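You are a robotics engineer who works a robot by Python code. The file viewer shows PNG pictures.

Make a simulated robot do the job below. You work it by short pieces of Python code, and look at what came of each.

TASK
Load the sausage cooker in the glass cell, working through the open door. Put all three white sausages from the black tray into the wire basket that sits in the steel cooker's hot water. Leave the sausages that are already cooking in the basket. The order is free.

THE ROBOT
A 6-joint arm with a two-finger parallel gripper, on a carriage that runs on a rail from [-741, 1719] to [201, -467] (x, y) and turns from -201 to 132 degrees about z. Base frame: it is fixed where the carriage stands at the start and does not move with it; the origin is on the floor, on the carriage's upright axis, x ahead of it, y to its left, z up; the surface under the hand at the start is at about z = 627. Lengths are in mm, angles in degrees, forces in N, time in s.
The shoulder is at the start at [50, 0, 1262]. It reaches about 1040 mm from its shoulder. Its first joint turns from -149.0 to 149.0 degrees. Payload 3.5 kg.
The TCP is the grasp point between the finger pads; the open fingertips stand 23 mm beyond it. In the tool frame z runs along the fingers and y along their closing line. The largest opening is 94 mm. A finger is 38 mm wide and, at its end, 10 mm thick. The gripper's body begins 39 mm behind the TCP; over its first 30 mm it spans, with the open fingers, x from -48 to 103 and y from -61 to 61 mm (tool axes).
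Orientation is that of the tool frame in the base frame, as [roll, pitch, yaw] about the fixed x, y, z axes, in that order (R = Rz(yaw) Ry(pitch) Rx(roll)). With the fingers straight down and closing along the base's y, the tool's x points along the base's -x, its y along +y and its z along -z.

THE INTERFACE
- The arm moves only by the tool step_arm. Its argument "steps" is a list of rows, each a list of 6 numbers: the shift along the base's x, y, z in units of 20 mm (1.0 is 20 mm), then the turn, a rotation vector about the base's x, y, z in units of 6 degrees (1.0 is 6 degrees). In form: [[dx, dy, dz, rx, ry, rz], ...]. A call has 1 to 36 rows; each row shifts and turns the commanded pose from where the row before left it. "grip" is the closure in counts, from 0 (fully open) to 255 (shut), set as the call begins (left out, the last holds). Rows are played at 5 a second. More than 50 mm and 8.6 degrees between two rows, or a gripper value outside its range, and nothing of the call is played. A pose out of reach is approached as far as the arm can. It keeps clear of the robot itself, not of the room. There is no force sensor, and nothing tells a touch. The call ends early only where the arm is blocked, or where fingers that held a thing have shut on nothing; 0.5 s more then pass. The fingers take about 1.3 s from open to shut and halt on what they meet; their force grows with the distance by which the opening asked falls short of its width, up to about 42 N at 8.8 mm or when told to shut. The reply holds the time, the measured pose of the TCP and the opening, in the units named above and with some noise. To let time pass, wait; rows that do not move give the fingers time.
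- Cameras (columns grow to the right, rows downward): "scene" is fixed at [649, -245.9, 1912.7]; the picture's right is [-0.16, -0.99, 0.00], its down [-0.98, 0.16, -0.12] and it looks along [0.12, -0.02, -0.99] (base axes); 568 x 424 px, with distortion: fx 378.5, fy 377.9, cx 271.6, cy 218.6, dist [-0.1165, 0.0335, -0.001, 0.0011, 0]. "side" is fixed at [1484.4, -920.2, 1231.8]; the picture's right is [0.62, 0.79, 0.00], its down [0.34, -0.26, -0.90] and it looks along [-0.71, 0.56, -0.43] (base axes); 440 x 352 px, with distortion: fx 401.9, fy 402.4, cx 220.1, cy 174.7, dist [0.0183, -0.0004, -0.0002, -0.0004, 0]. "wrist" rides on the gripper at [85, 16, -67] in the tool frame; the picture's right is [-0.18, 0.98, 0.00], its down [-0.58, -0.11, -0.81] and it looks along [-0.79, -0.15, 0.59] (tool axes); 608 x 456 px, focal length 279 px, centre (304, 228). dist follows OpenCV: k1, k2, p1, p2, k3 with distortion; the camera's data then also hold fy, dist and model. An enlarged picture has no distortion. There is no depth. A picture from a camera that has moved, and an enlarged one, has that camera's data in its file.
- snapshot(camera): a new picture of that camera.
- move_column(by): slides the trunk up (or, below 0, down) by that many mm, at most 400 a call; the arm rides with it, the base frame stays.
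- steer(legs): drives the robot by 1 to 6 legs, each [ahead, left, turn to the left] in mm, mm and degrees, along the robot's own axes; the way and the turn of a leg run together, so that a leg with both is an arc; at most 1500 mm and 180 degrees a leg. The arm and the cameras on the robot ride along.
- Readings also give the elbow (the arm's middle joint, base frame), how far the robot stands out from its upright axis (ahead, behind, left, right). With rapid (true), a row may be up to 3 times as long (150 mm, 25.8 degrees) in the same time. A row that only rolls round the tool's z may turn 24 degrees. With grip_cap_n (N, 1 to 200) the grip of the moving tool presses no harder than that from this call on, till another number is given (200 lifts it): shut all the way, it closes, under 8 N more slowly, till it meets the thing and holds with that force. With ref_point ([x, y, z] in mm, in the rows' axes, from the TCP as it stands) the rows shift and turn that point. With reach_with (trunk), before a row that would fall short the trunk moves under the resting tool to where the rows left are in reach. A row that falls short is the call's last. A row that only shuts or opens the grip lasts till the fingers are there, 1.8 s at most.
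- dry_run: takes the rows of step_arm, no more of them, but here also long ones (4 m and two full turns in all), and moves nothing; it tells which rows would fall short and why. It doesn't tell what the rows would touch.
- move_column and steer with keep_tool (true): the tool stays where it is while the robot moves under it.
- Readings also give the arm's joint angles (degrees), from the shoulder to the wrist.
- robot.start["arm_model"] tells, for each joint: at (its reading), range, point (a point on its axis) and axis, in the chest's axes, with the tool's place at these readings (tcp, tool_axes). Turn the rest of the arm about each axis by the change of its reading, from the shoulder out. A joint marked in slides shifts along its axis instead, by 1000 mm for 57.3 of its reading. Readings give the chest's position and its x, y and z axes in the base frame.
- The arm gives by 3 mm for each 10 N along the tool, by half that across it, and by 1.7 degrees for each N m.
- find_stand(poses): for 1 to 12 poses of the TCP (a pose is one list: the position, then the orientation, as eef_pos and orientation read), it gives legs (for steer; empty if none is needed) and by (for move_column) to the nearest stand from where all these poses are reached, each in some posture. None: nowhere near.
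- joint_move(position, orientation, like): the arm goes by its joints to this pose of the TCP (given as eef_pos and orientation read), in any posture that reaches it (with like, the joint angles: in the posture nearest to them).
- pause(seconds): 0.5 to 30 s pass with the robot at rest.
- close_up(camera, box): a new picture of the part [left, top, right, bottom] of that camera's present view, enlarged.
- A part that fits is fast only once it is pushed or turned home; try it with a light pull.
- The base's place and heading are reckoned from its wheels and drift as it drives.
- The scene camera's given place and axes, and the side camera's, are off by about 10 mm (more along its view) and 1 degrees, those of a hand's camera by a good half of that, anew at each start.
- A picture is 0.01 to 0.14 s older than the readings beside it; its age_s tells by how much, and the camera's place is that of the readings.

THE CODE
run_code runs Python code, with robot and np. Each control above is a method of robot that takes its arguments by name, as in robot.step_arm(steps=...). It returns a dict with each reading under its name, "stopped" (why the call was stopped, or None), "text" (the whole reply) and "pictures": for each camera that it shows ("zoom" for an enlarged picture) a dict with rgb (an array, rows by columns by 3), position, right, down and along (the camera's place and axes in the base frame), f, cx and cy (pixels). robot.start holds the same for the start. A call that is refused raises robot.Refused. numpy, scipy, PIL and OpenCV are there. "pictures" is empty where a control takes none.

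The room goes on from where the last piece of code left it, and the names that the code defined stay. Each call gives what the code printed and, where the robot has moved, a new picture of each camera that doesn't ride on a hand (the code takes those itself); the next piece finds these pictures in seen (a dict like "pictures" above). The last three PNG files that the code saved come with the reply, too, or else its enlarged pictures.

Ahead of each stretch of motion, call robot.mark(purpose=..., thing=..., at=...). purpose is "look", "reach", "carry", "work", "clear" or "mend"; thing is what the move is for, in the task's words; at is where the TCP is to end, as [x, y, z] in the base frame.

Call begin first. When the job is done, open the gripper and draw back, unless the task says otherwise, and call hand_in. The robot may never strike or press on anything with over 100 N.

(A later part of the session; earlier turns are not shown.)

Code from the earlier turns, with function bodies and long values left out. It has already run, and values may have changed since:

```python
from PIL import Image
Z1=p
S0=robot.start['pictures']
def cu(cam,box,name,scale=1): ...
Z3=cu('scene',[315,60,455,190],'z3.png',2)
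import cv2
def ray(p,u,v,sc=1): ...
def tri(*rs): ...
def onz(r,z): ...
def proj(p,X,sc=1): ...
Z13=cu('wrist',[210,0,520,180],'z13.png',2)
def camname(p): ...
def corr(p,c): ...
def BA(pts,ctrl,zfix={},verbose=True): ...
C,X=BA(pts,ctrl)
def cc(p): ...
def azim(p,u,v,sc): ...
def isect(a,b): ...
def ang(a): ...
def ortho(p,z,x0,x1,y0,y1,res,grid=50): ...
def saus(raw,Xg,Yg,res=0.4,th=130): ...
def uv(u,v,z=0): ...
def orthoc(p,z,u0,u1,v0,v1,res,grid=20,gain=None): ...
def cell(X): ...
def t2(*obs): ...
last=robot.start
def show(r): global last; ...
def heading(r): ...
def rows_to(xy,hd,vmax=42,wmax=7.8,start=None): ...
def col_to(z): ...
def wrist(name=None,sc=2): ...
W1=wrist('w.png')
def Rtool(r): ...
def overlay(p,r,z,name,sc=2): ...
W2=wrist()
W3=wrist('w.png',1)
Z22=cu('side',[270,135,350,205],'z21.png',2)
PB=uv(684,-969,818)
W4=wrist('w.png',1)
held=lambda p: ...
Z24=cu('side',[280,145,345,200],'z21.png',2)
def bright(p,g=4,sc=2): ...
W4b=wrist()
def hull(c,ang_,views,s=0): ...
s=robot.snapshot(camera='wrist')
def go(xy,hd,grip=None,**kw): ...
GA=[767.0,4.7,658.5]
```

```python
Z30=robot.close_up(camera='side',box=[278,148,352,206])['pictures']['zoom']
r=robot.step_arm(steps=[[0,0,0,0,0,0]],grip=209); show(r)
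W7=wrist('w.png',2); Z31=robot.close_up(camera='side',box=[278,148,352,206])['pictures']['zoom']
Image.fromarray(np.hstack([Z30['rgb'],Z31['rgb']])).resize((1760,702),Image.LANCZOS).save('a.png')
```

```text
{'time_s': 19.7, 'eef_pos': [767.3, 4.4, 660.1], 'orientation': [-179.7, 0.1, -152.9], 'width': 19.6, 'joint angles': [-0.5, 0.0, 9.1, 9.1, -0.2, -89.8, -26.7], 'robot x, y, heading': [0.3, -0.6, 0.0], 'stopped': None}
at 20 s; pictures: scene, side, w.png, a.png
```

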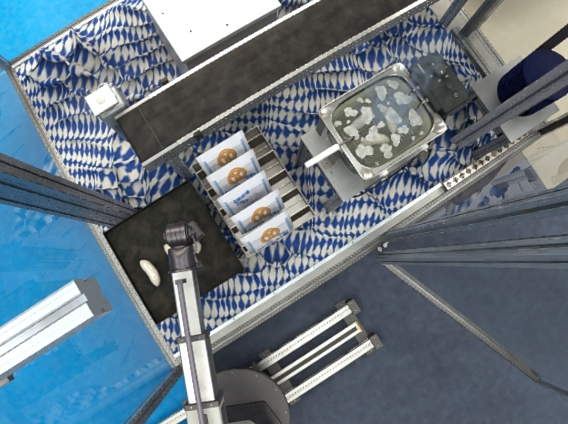

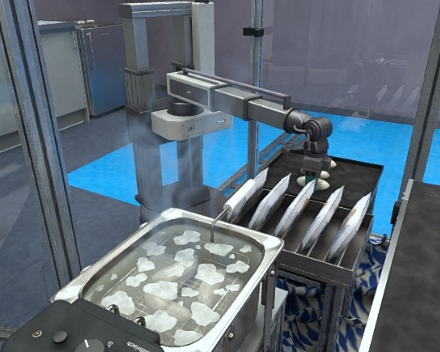

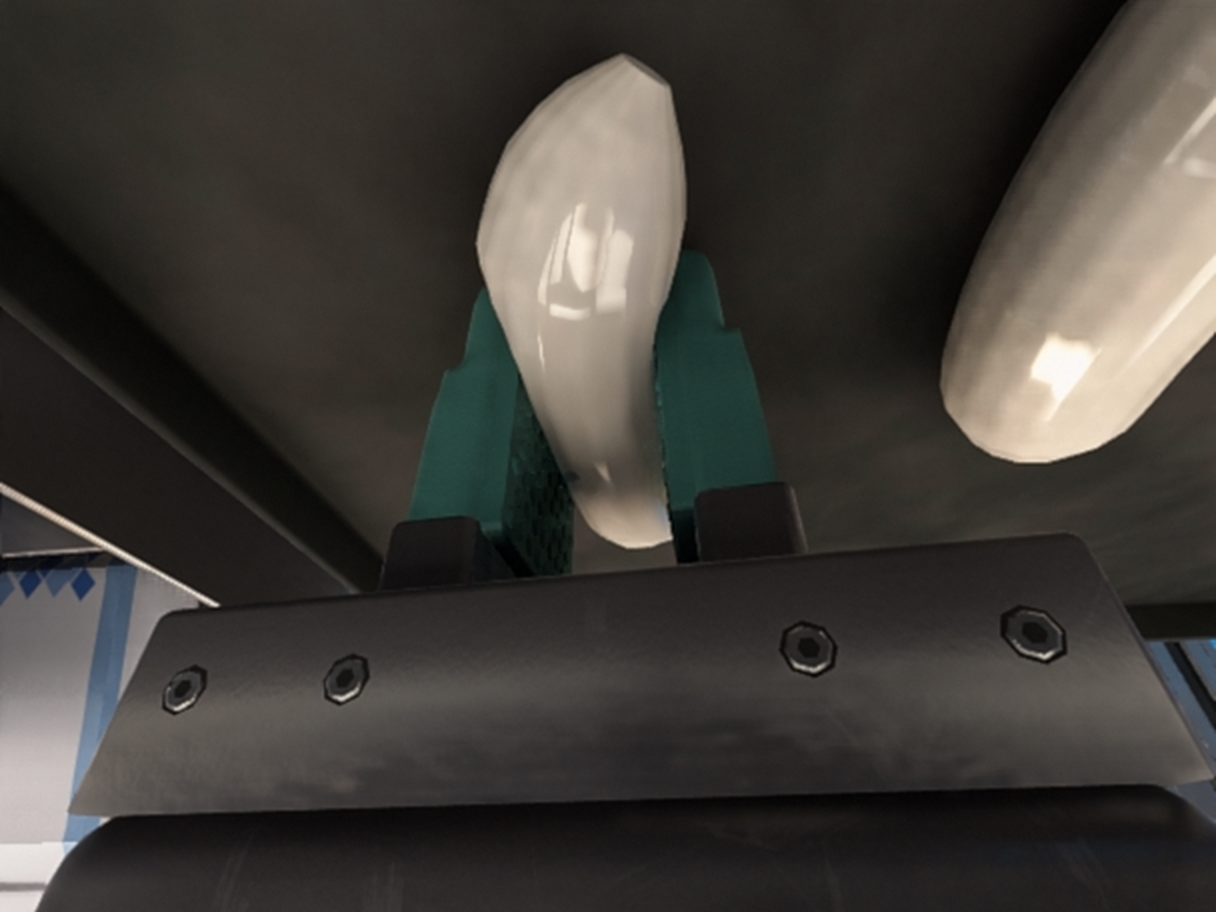

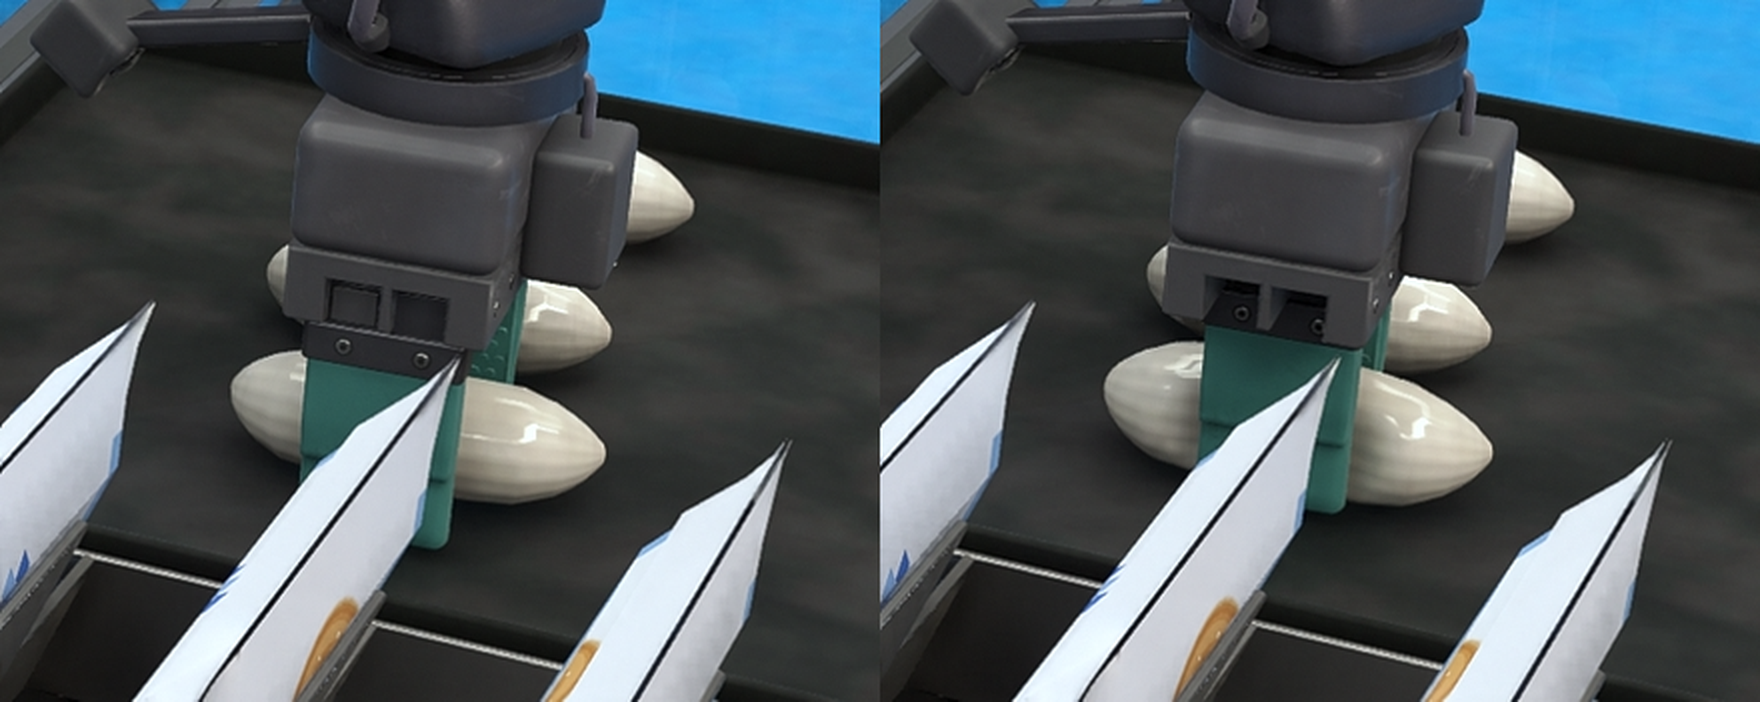

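```python
r=robot.move_column(by=30); show(r)
W8=wrist(); Z32=robot.close_up(camera='side',box=[278,148,352,206])['pictures']['zoom']; W8b=wrist()
Image.fromarray(np.hstack([Z31['rgb'],Z32['rgb']])).resize((1760,702),Image.LANCZOS).save('a.png')
def strip(ps,name): Image.fromarray(np.hstack([p['rgb'][0:310,170:430] for p in ps])).resize((520*len(ps),620),Image.LANCZOS).save(name)
strip((W7,W8,W8b),'b.png')
```

```text
{'time_s': 20.6, 'eef_pos': [767.5, 5.5, 690.3], 'orientation': [-179.7, 0.0, -152.9], 'width': 19.1, 'joint angles': [-0.5, 0.0, 9.1, 9.1, -0.2, -89.8, -26.7], 'robot x, y, heading': [0.3, -0.6, 0.0], 'stopped': None}
at 21 s; pictures: scene, side, a.png, b.png
```

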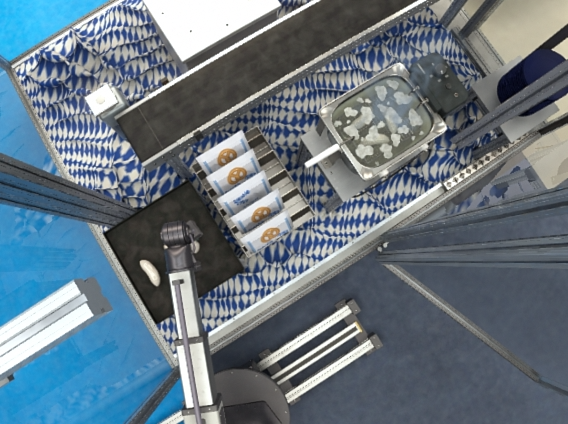

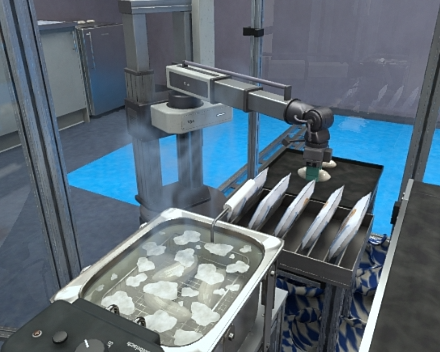

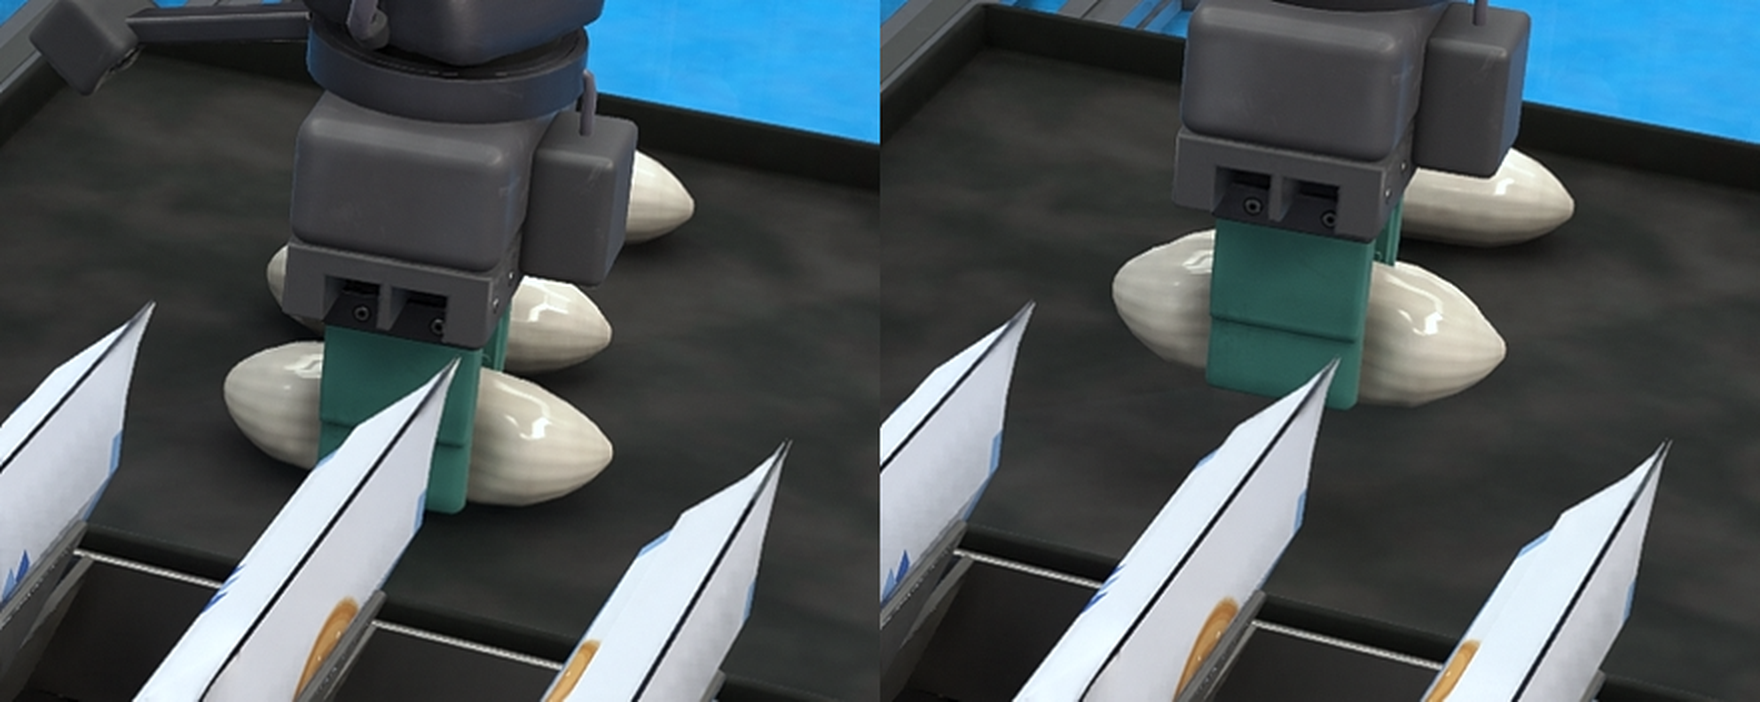

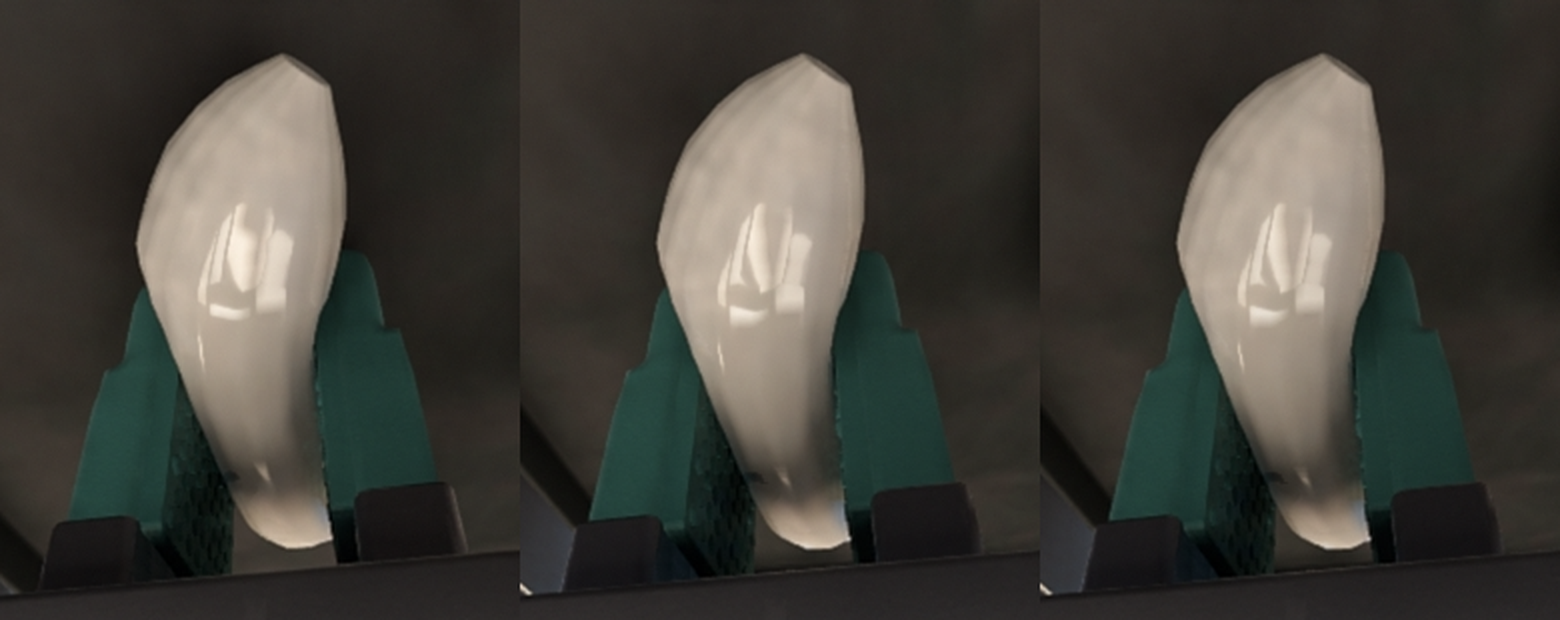

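```python
robot.mark(purpose='carry',thing='first white sausage to the wire basket',at=PB.tolist())
r=col_to(905)
W9=wrist(); strip((W7,W8,W9),'b.png')
Z33=cu('side',[270,60,370,140],'a.png',2)
```

```text
{'time_s': 23.4, 'eef_pos': [767.1, 5.5, 903.4], 'orientation': [-179.7, 0.0, -152.9], 'width': 18.8, 'joint angles': [-0.5, 0.0, 9.1, 9.1, -0.2, -89.8, -26.7], 'robot x, y, heading': [0.3, -0.6, 0.0], 'stopped': None}
a.png (351, 440, 3) 1767.7 -218.6 502.8
at 23 s; pictures: scene, side, b.png, a.png
```

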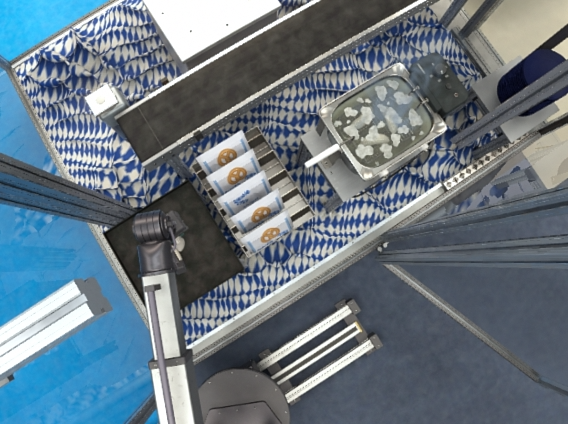

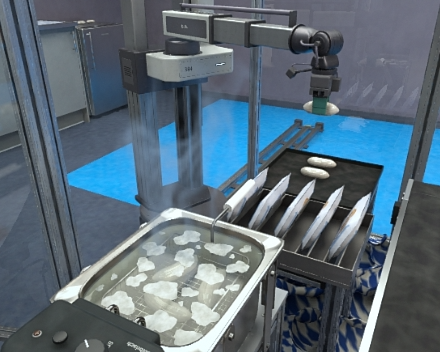

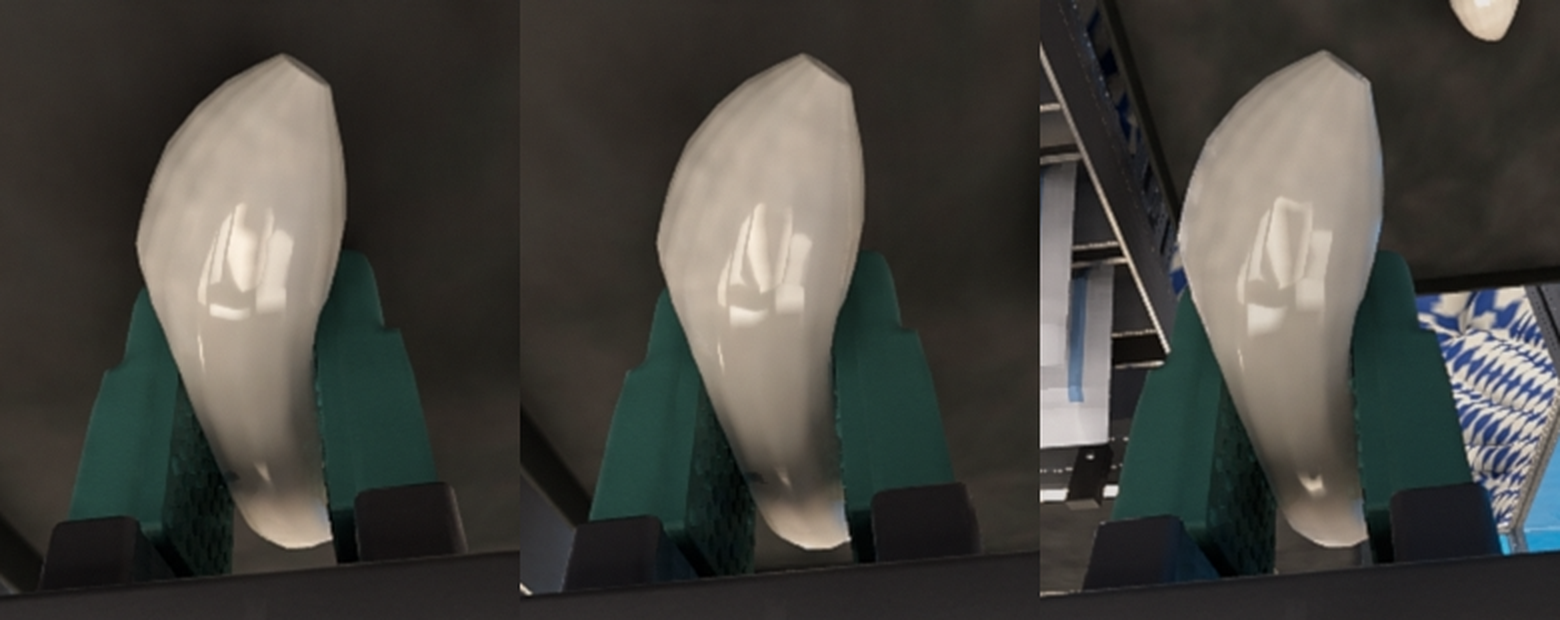

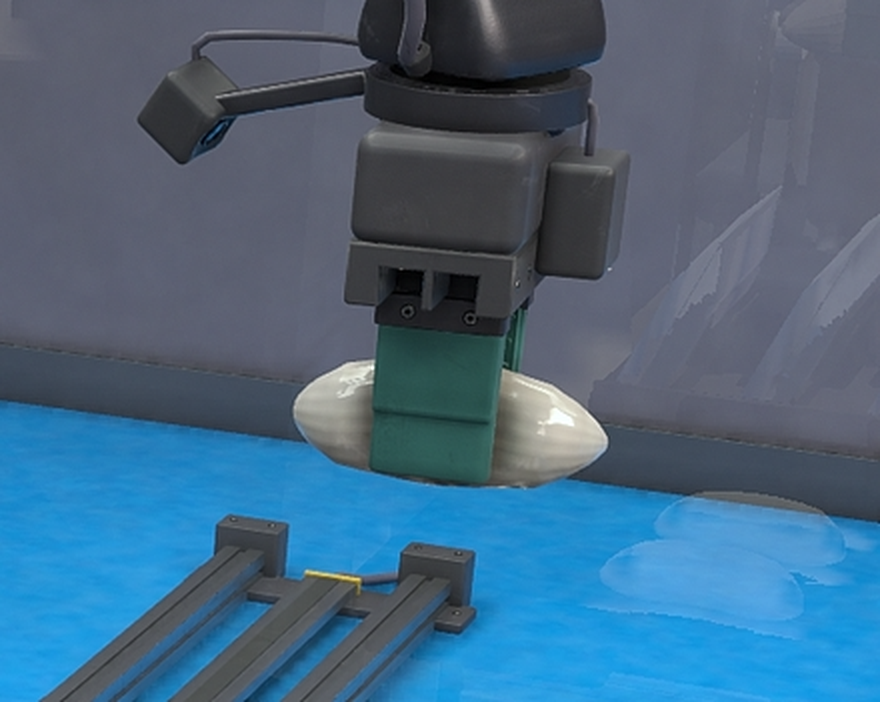

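```python
R9=last
r=robot.steer(legs=[[193.6,-449.3,0]]); show(r); print(r['text'])
W10=wrist('w.png',2); strip((W8,W9,W10),'b.png')
c=proj(cc(S0['side']),r['eef_pos']); print(c)
Z34=cu('side',[int(c[0]-65),int(c[1]-60),int(c[0]+65),int(c[1]+44)],'a.png',2)
def fingerpx(p,r,sc=2):
    R=Rtool(r); h=r['width']/2
    return {(a,round(b)):proj(cc(p),np.array(r['eef_pos'])+R@[a,b,23],sc).round(0).tolist() for a in(19,-19) for b in(-h-10,-h,h,h+10)}
print(fingerpx(Z33,R9)); print(fingerpx(Z34,r))
```

```text
{'time_s': 26.3, 'eef_pos': [958.2, -437.3, 903.5], 'orientation': [-179.7, 0.1, -152.9], 'width': 18.8, 'joint angles': [-0.5, 0.0, 9.1, 9.1, -0.2, -89.9, -26.7], 'robot x, y, heading': [189.7, -441.7, -0.1], 'stopped': None}
time_s: 26.3
eef_pos: [958.2, -437.3, 903.5]
orientation: [-179.7, 0.1, -152.9]
width: 18.8
joint angles: [-0.5, 0.0, 9.1, 9.1, -0.2, -89.9, -26.7]
elbow: [856.9, -438.5, 1073.0]
trunk travel left (down, up): [-600.0, 370.0]
robot x, y, heading: [189.7, -441.7, -0.1]
stands out: [817.0, 1127.0, 2403.0, 265.0]
chest position: [190.4, -442.6, 1075.5]
chest axes: [[1.0, 0.0, 0.0005], [0.0, 1.0, 0.0], [-0.0005, 0.0, 1.0]]
[250.6 167.7]
a.png (351, 440, 3) 1357.3 119.0 228.1
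{(19, -19): [369.0, 476.0], (19, -9): [376.0, 467.0], (19, 9): [389.0, 452.0], (19, 19): [396.0, 444.0], (-19, -19): [485.0, 490.0], (-19, -9): [492.0, 482.0], (-19, 9): [503.0, 466.0], (-19, 19): [509.0, 458.0]}
{(19, -19): [357.0, 496.0], (19, -9): [370.0, 482.0], (19, 9): [394.0, 457.0], (19, 19): [406.0, 444.0], (-19, -19): [480.0, 521.0], (-19, -9): [492.0, 506.0], (-19, 9): [515.0, 480.0], (-19, 19): [526.0, 466.0]}
at 26 s; pictures: scene, side, w.png, b.png, a.png
```

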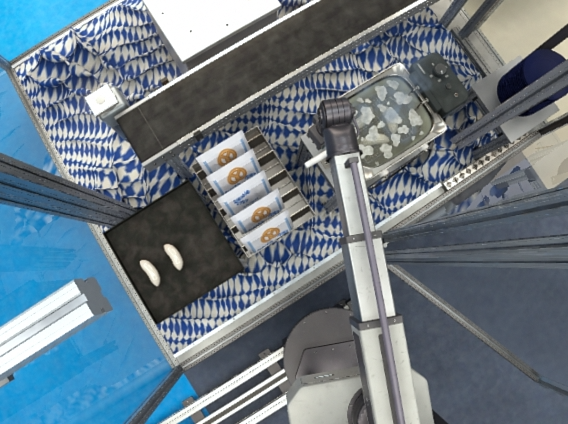

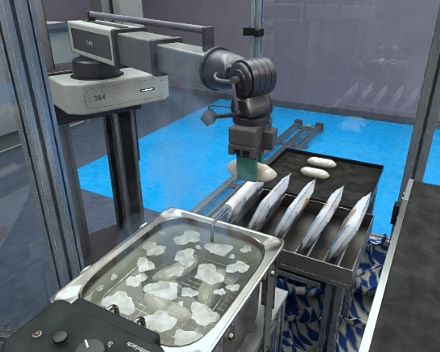

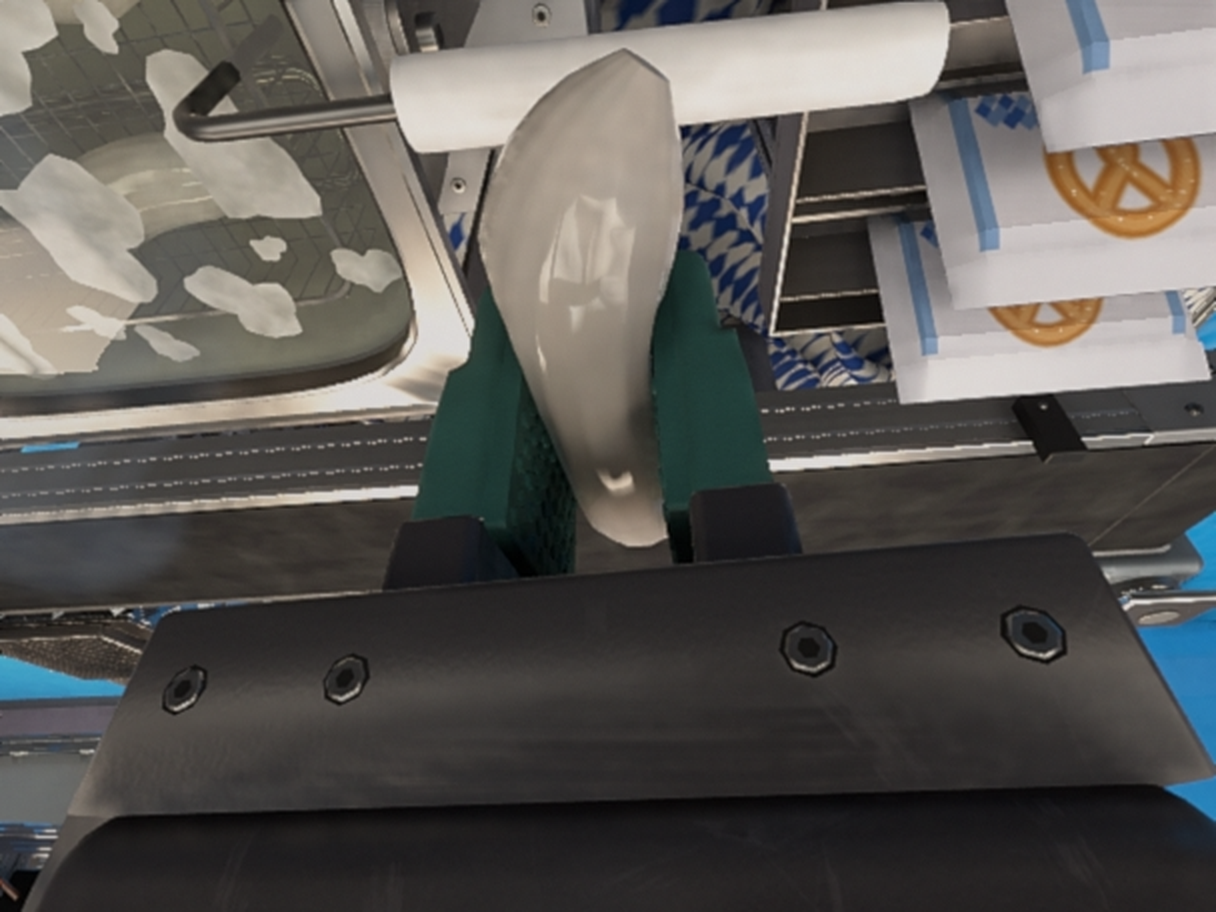

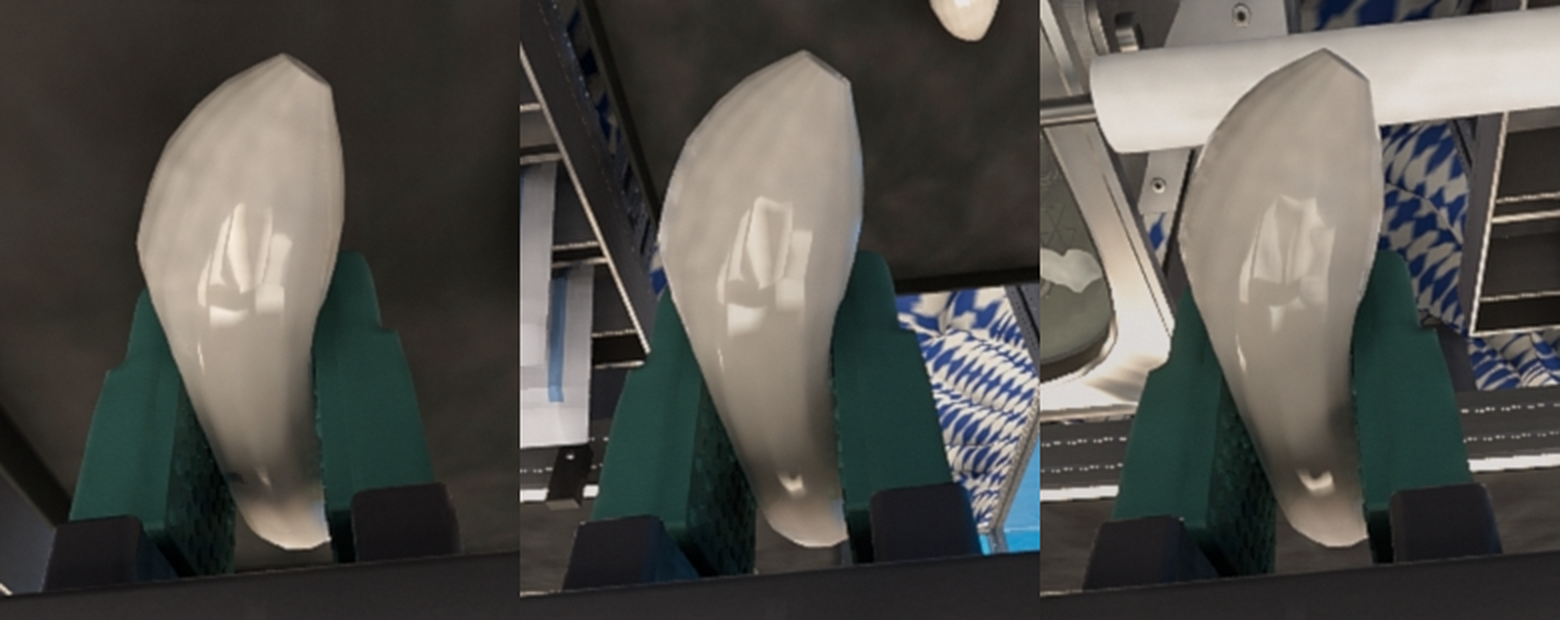

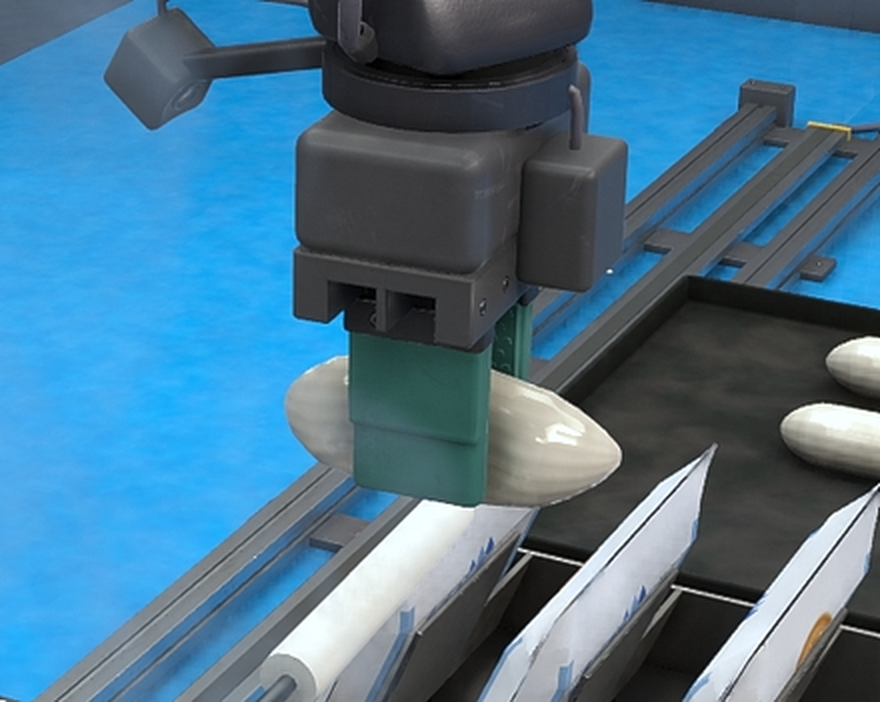

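```python
for k,(u,v) in {'foam d':(268,247),'handle in water':(227,73),'handle end':(935,50),'handle start':(408,104),'bag5 corner':(1211,378)}.items():
    print(k,cell(onz(ray(cc(W10),u,v,2),X[k][2]))-cell(X[k]))
print('plate screw2',t2((W10,541,15,2),(Z3,184,677,2)),t2((W10,459,185,2),(Z3,172,458,2)))
PB=uv(683,-970,818)
st=rows_to(PB,23.3-90+5); print(PB,len(st),robot.dry_run(steps=st)['text'])
# the sausage in the tool frame
R=Rtool(last)
for q in((285,403),(622,457)):
    o,d=ray(cc(Z34),*q,2); o=R.T@(o-np.array(last['eef_pos'])); d=R.T@d; print(o+d*(11-o[1])/d[1])
```

```text
foam d [-0.6  1.2  0. ]
handle in water [-1.9  5.2  0. ]
handle end [ 0.3 -2.9  0. ]
handle start [0.3 0.9 0. ]
bag5 corner [-2.2 -4.9  0. ]
plate screw2 (array([ 929.1, -459.8,  770.7]), array([ 671.5, -789.8,  770.7]), array([12., 12.])) (array([1069.2, -494.8,  649.1]), array([ 786.3, -877.4,  649.1]), array([0.5, 0.5]))
[1011.  -620.7  818. ] 14 every row is in reach
[55.4 11.  12.9]
[-50.4  11.   10.1]
at 26 s; pictures: scene, side
```

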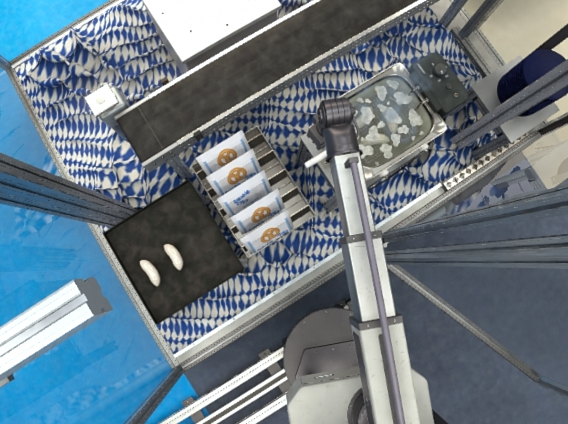

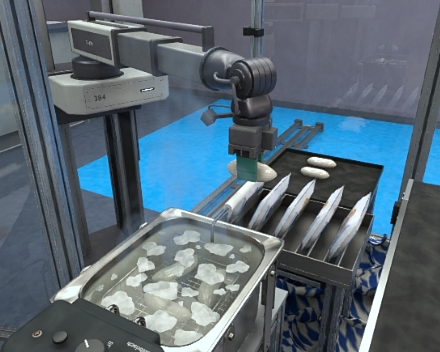

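```python
PB=uv(683,-970,815)
robot.mark(purpose='carry',thing='first white sausage to the wire basket',at=PB.tolist())
if go(PB,23.3-90+5):
    print(cell(np.array(last['eef_pos'])))
    r=col_to(815)
W11=wrist(); overlay(W11,last,757,'w.png')
Z35=cu('side',[90,180,290,340],'a.png',2.5); print(fingerpx(Z35,last,2.5), cell(np.array(last['eef_pos'])))
```

```text
{'time_s': 29.7, 'eef_pos': [1010.9, -622.0, 903.5], 'orientation': [-179.7, -0.2, 118.2], 'width': 18.8, 'joint angles': [13.1, 0.0, 11.2, 11.2, 0.0, -90.2, 48.7], 'robot x, y, heading': [190.0, -442.1, -0.1], 'stopped': None}
[ 682.4 -971.1  903.5]
{'time_s': 31.2, 'eef_pos': [1011.0, -621.5, 814.4], 'orientation': [-179.7, -0.2, 118.3], 'width': 18.8, 'joint angles': [13.1, 0.0, 11.2, 11.2, -0.1, -90.2, 48.7], 'robot x, y, heading': [190.0, -442.1, -0.1], 'stopped': None}
a.png (351, 440, 3) 884.7 285.8 -11.8
{(19, -19): [522.0, 416.0], (19, -9): [549.0, 424.0], (19, 9): [601.0, 439.0], (19, 19): [629.0, 447.0], (-19, -19): [464.0, 486.0], (-19, -9): [492.0, 495.0], (-19, 9): [546.0, 511.0], (-19, 19): [575.0, 520.0]} [ 682.7 -970.7  814.4]
at 31 s; pictures: scene, side, w.png, a.png
```

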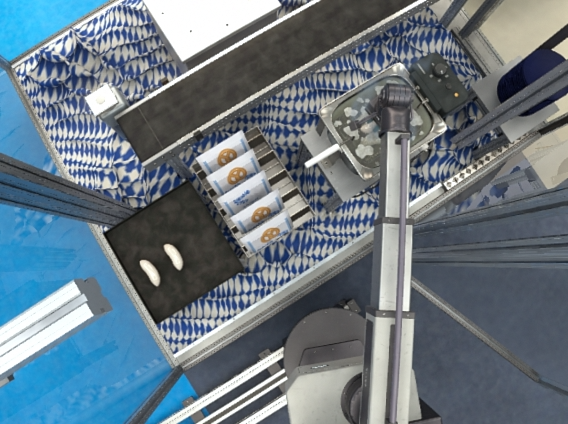

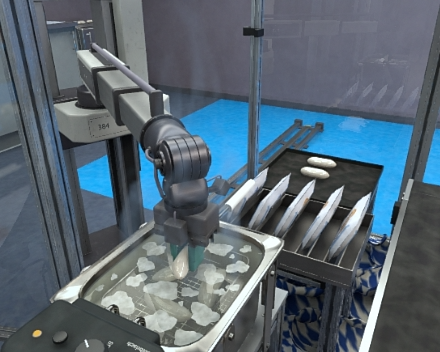

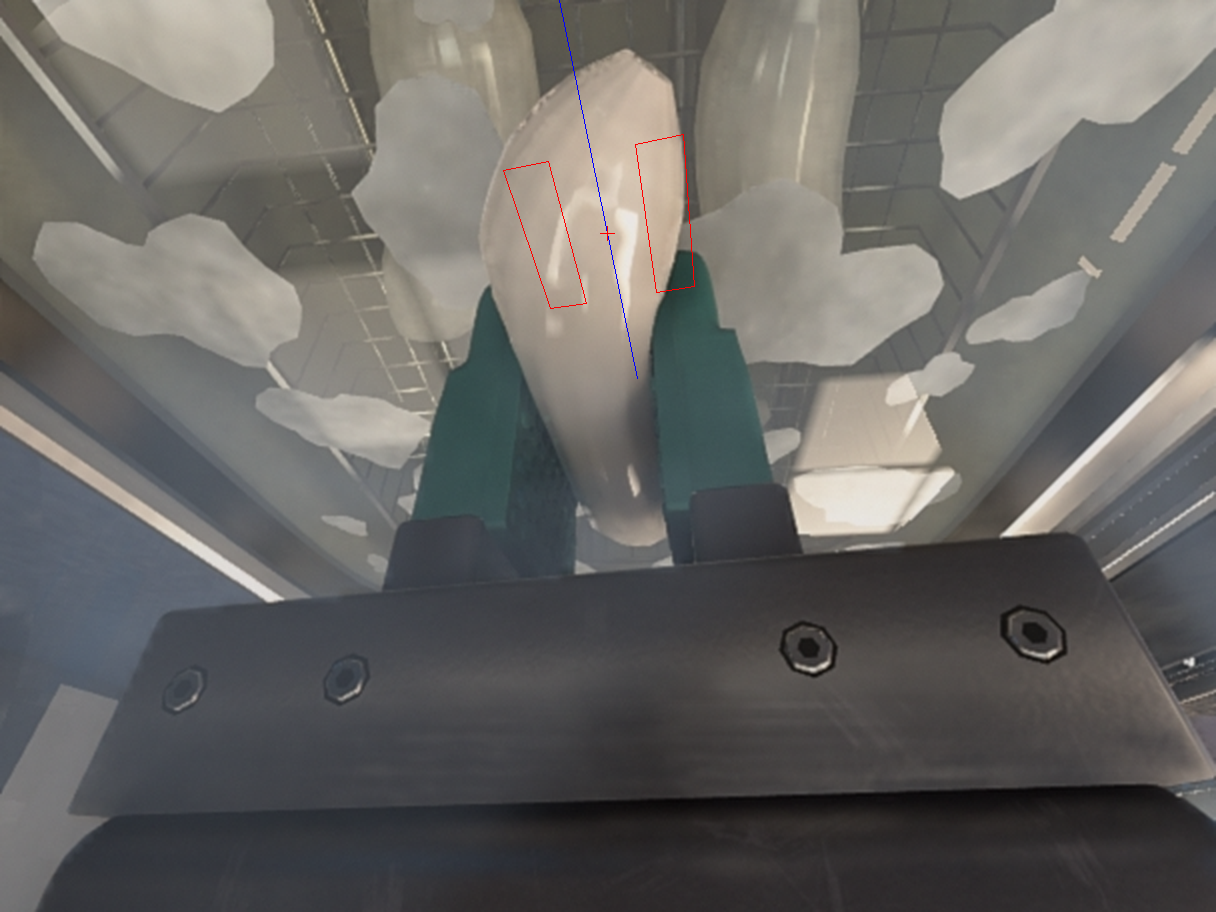

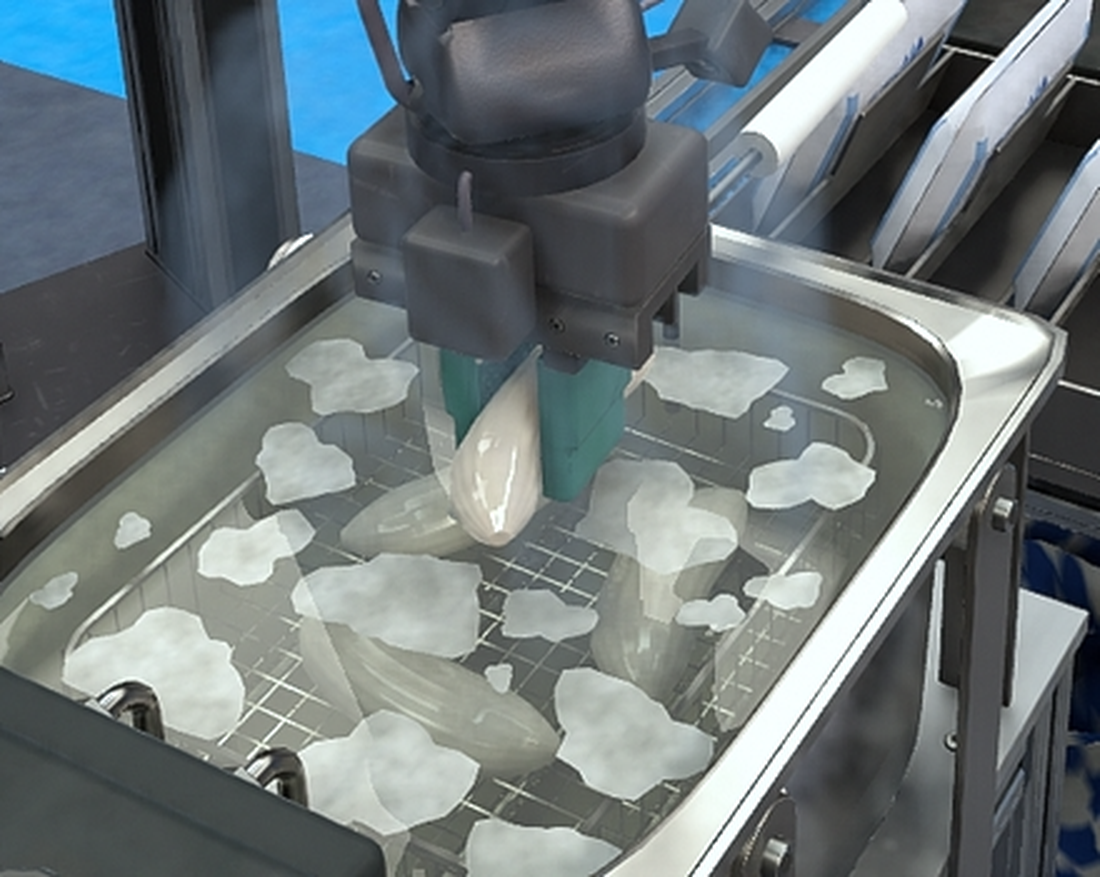

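```python
robot.mark(purpose='clear',thing='first white sausage, in the wire basket',at=[PB[0],PB[1],900])
r=robot.step_arm(steps=[[0,0,0,0,0,0]],grip=92); show(r)
W12=wrist('w.png')
r=col_to(900)
W13=wrist('w2.png')
Z36=cu('side',[90,180,290,340],'a.png',2.5)
```

```text
{'time_s': 32.5, 'eef_pos': [1011.1, -621.6, 814.4], 'orientation': [-179.7, -0.2, 118.3], 'width': 59.5, 'joint angles': [13.1, 0.0, 11.2, 11.2, -0.1, -90.2, 48.7], 'robot x, y, heading': [190.0, -442.1, -0.1], 'stopped': None}
{'time_s': 34.0, 'eef_pos': [1012.0, -621.8, 899.5], 'orientation': [-179.7, -0.2, 118.3], 'width': 59.5, 'joint angles': [13.1, 0.0, 11.2, 11.2, -0.1, -90.2, 48.7], 'robot x, y, heading': [190.0, -442.1, -0.1], 'stopped': None}
a.png (351, 440, 3) 884.7 285.8 -11.8
at 34 s; pictures: scene, side, w.png, w2.png, a.png
```

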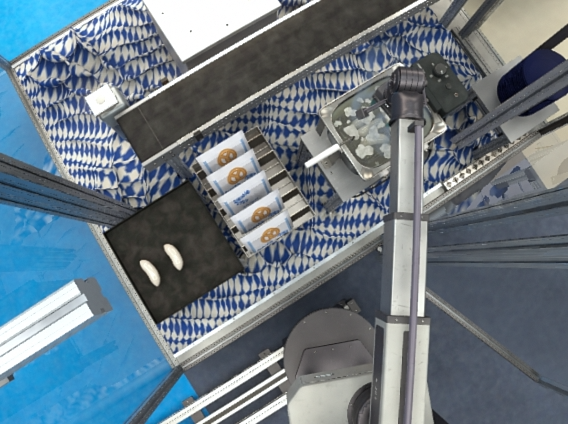

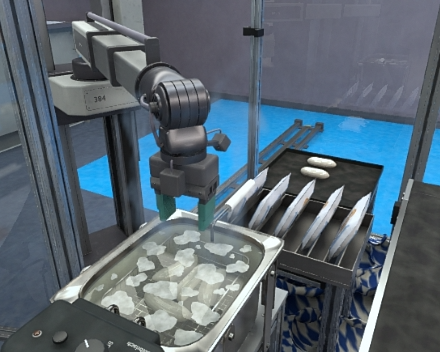

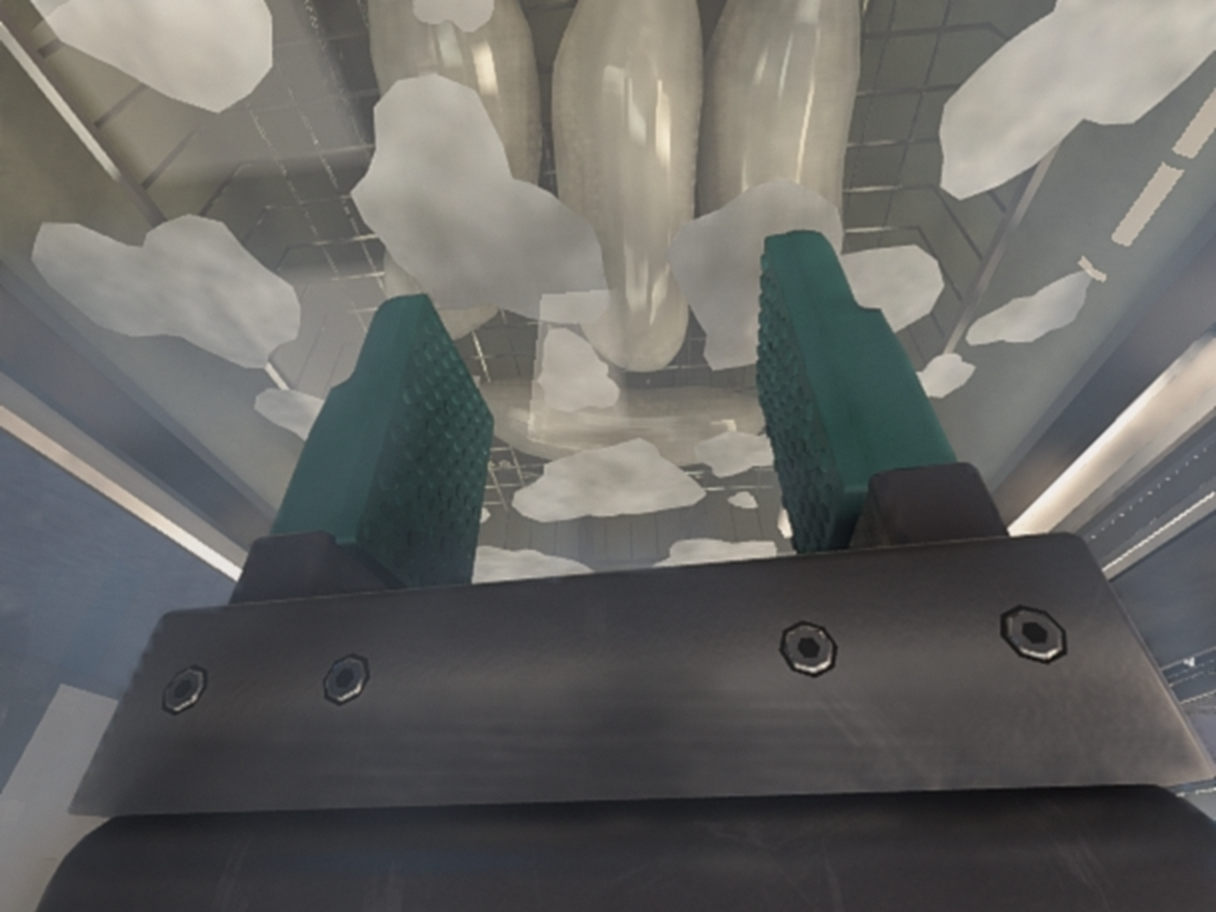

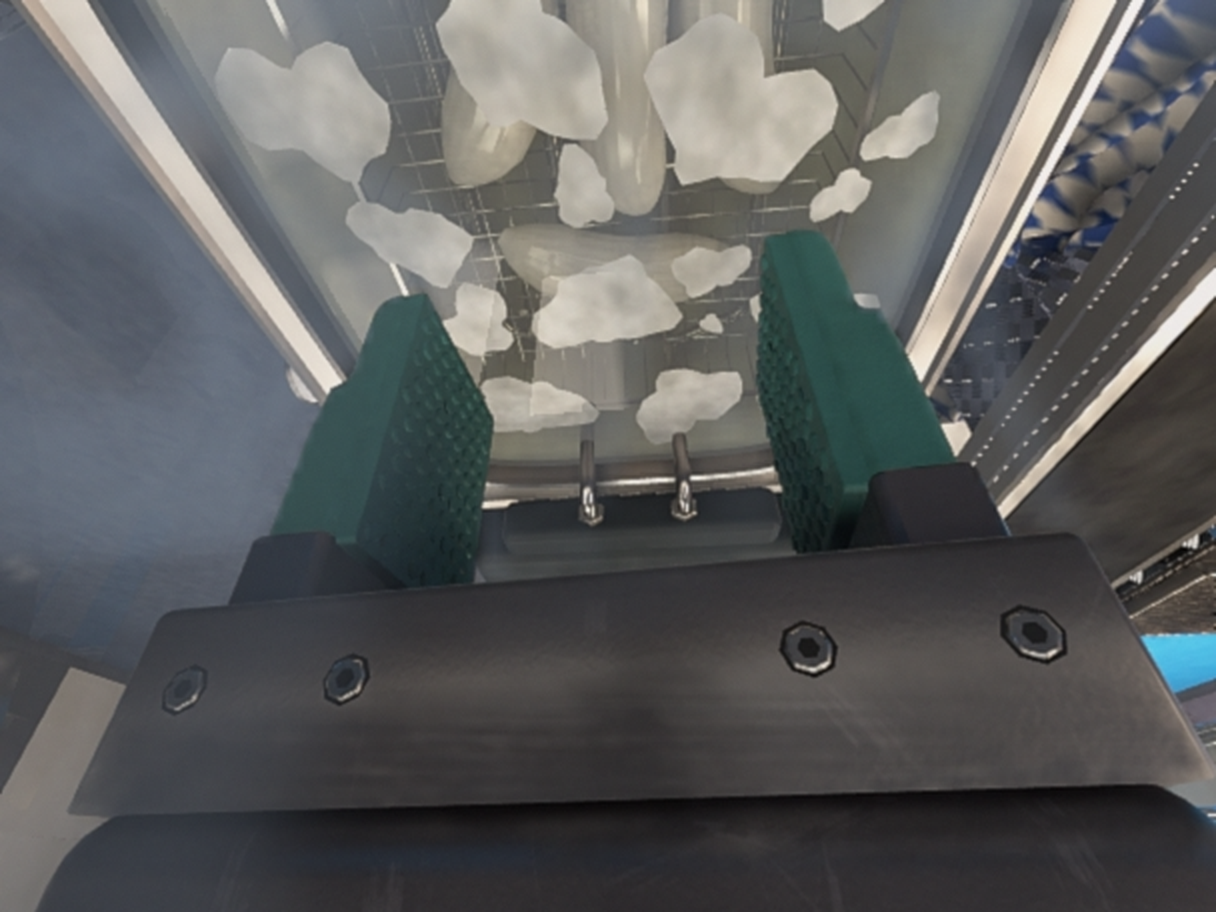

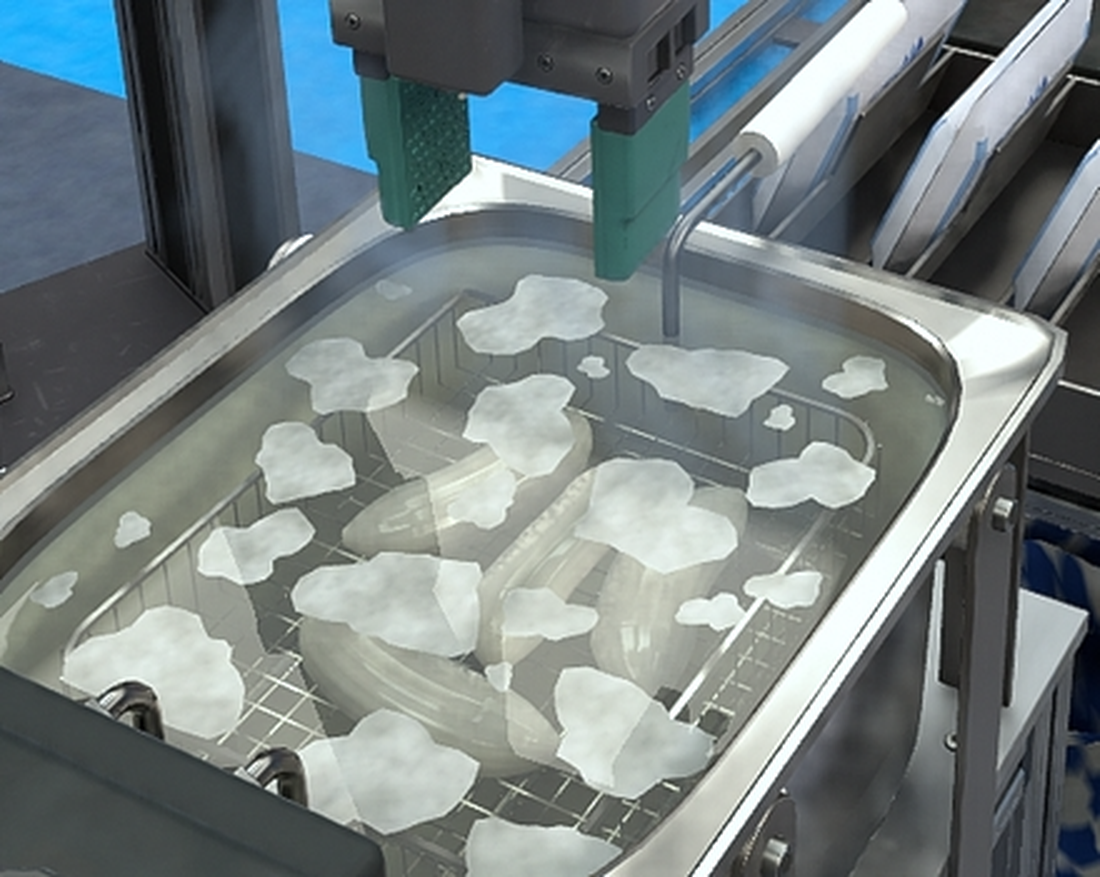

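```python
print(cell(onz(ray(cc(W13),711,324,2),786.8))-cell(X['foam e']),cell(onz(ray(cc(W12),742,500,2),786.8))-cell(X['foam e']), t2((W13,711,324,2),(W12,742,500,2))[1]-cell(X['foam e']))
print(cell(onz(ray(cc(W13),587,441,2),786.5)),cell(onz(ray(cc(W13),679,435,2),786.5)))
print(fingerpx(Z36,last,2.5))
GB=[719.8,68.5,658.5]
st=rows_to(GB,23.8,vmax=46); t=robot.dry_run(steps=st)['text']; print(len(st),t)
if 'every row' in t:
    robot.mark(purpose='reach',thing='second white sausage on the black tray',at=GB)
    ok=go(GB,23.8,vmax=46)
    W14=wrist(); overlay(W14,last,651,'w.png')
    Z37=robot.close_up(camera='wrist',box=[220,0,460,150])['pictures']['zoom']
    Image.fromarray(np.hstack([ortho(cc(p),651,620,790,20,210,0.4,grid=20)[0] for p in (Z37,W4b,Z1)])).save('o1.png')
    Z38=robot.close_up(camera='scene',box=[328,82,432,170])['pictures']['zoom']
    Image.fromarray(orthoc(cc(Z38),757,560,800,-1140,-850,0.28,gain=(40,1.6))).save('o2.png')
```

```text
[-1.2  2.   0. ] [-0.3  3.4  0. ] [-0.4  0.8 -1.5]
[  656.5 -1120.1   786.5] [  703.8 -1119.9   786.5]
{(19, -40): [453.0, 180.0], (19, -30): [481.0, 187.0], (19, 30): [655.0, 229.0], (19, 40): [686.0, 236.0], (-19, -40): [388.0, 242.0], (-19, -30): [418.0, 249.0], (-19, 30): [599.0, 295.0], (-19, 40): [630.0, 304.0]}
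19 would fall short: row 14 (row 14: the arm can't take that pose from this posture; short by 11.0 mm and 1.0 degrees; another posture of the arm reaches the last pose; with reach_with the robot looks for a place from which the rows are in reach)
at 34 s; pictures: scene, side
```

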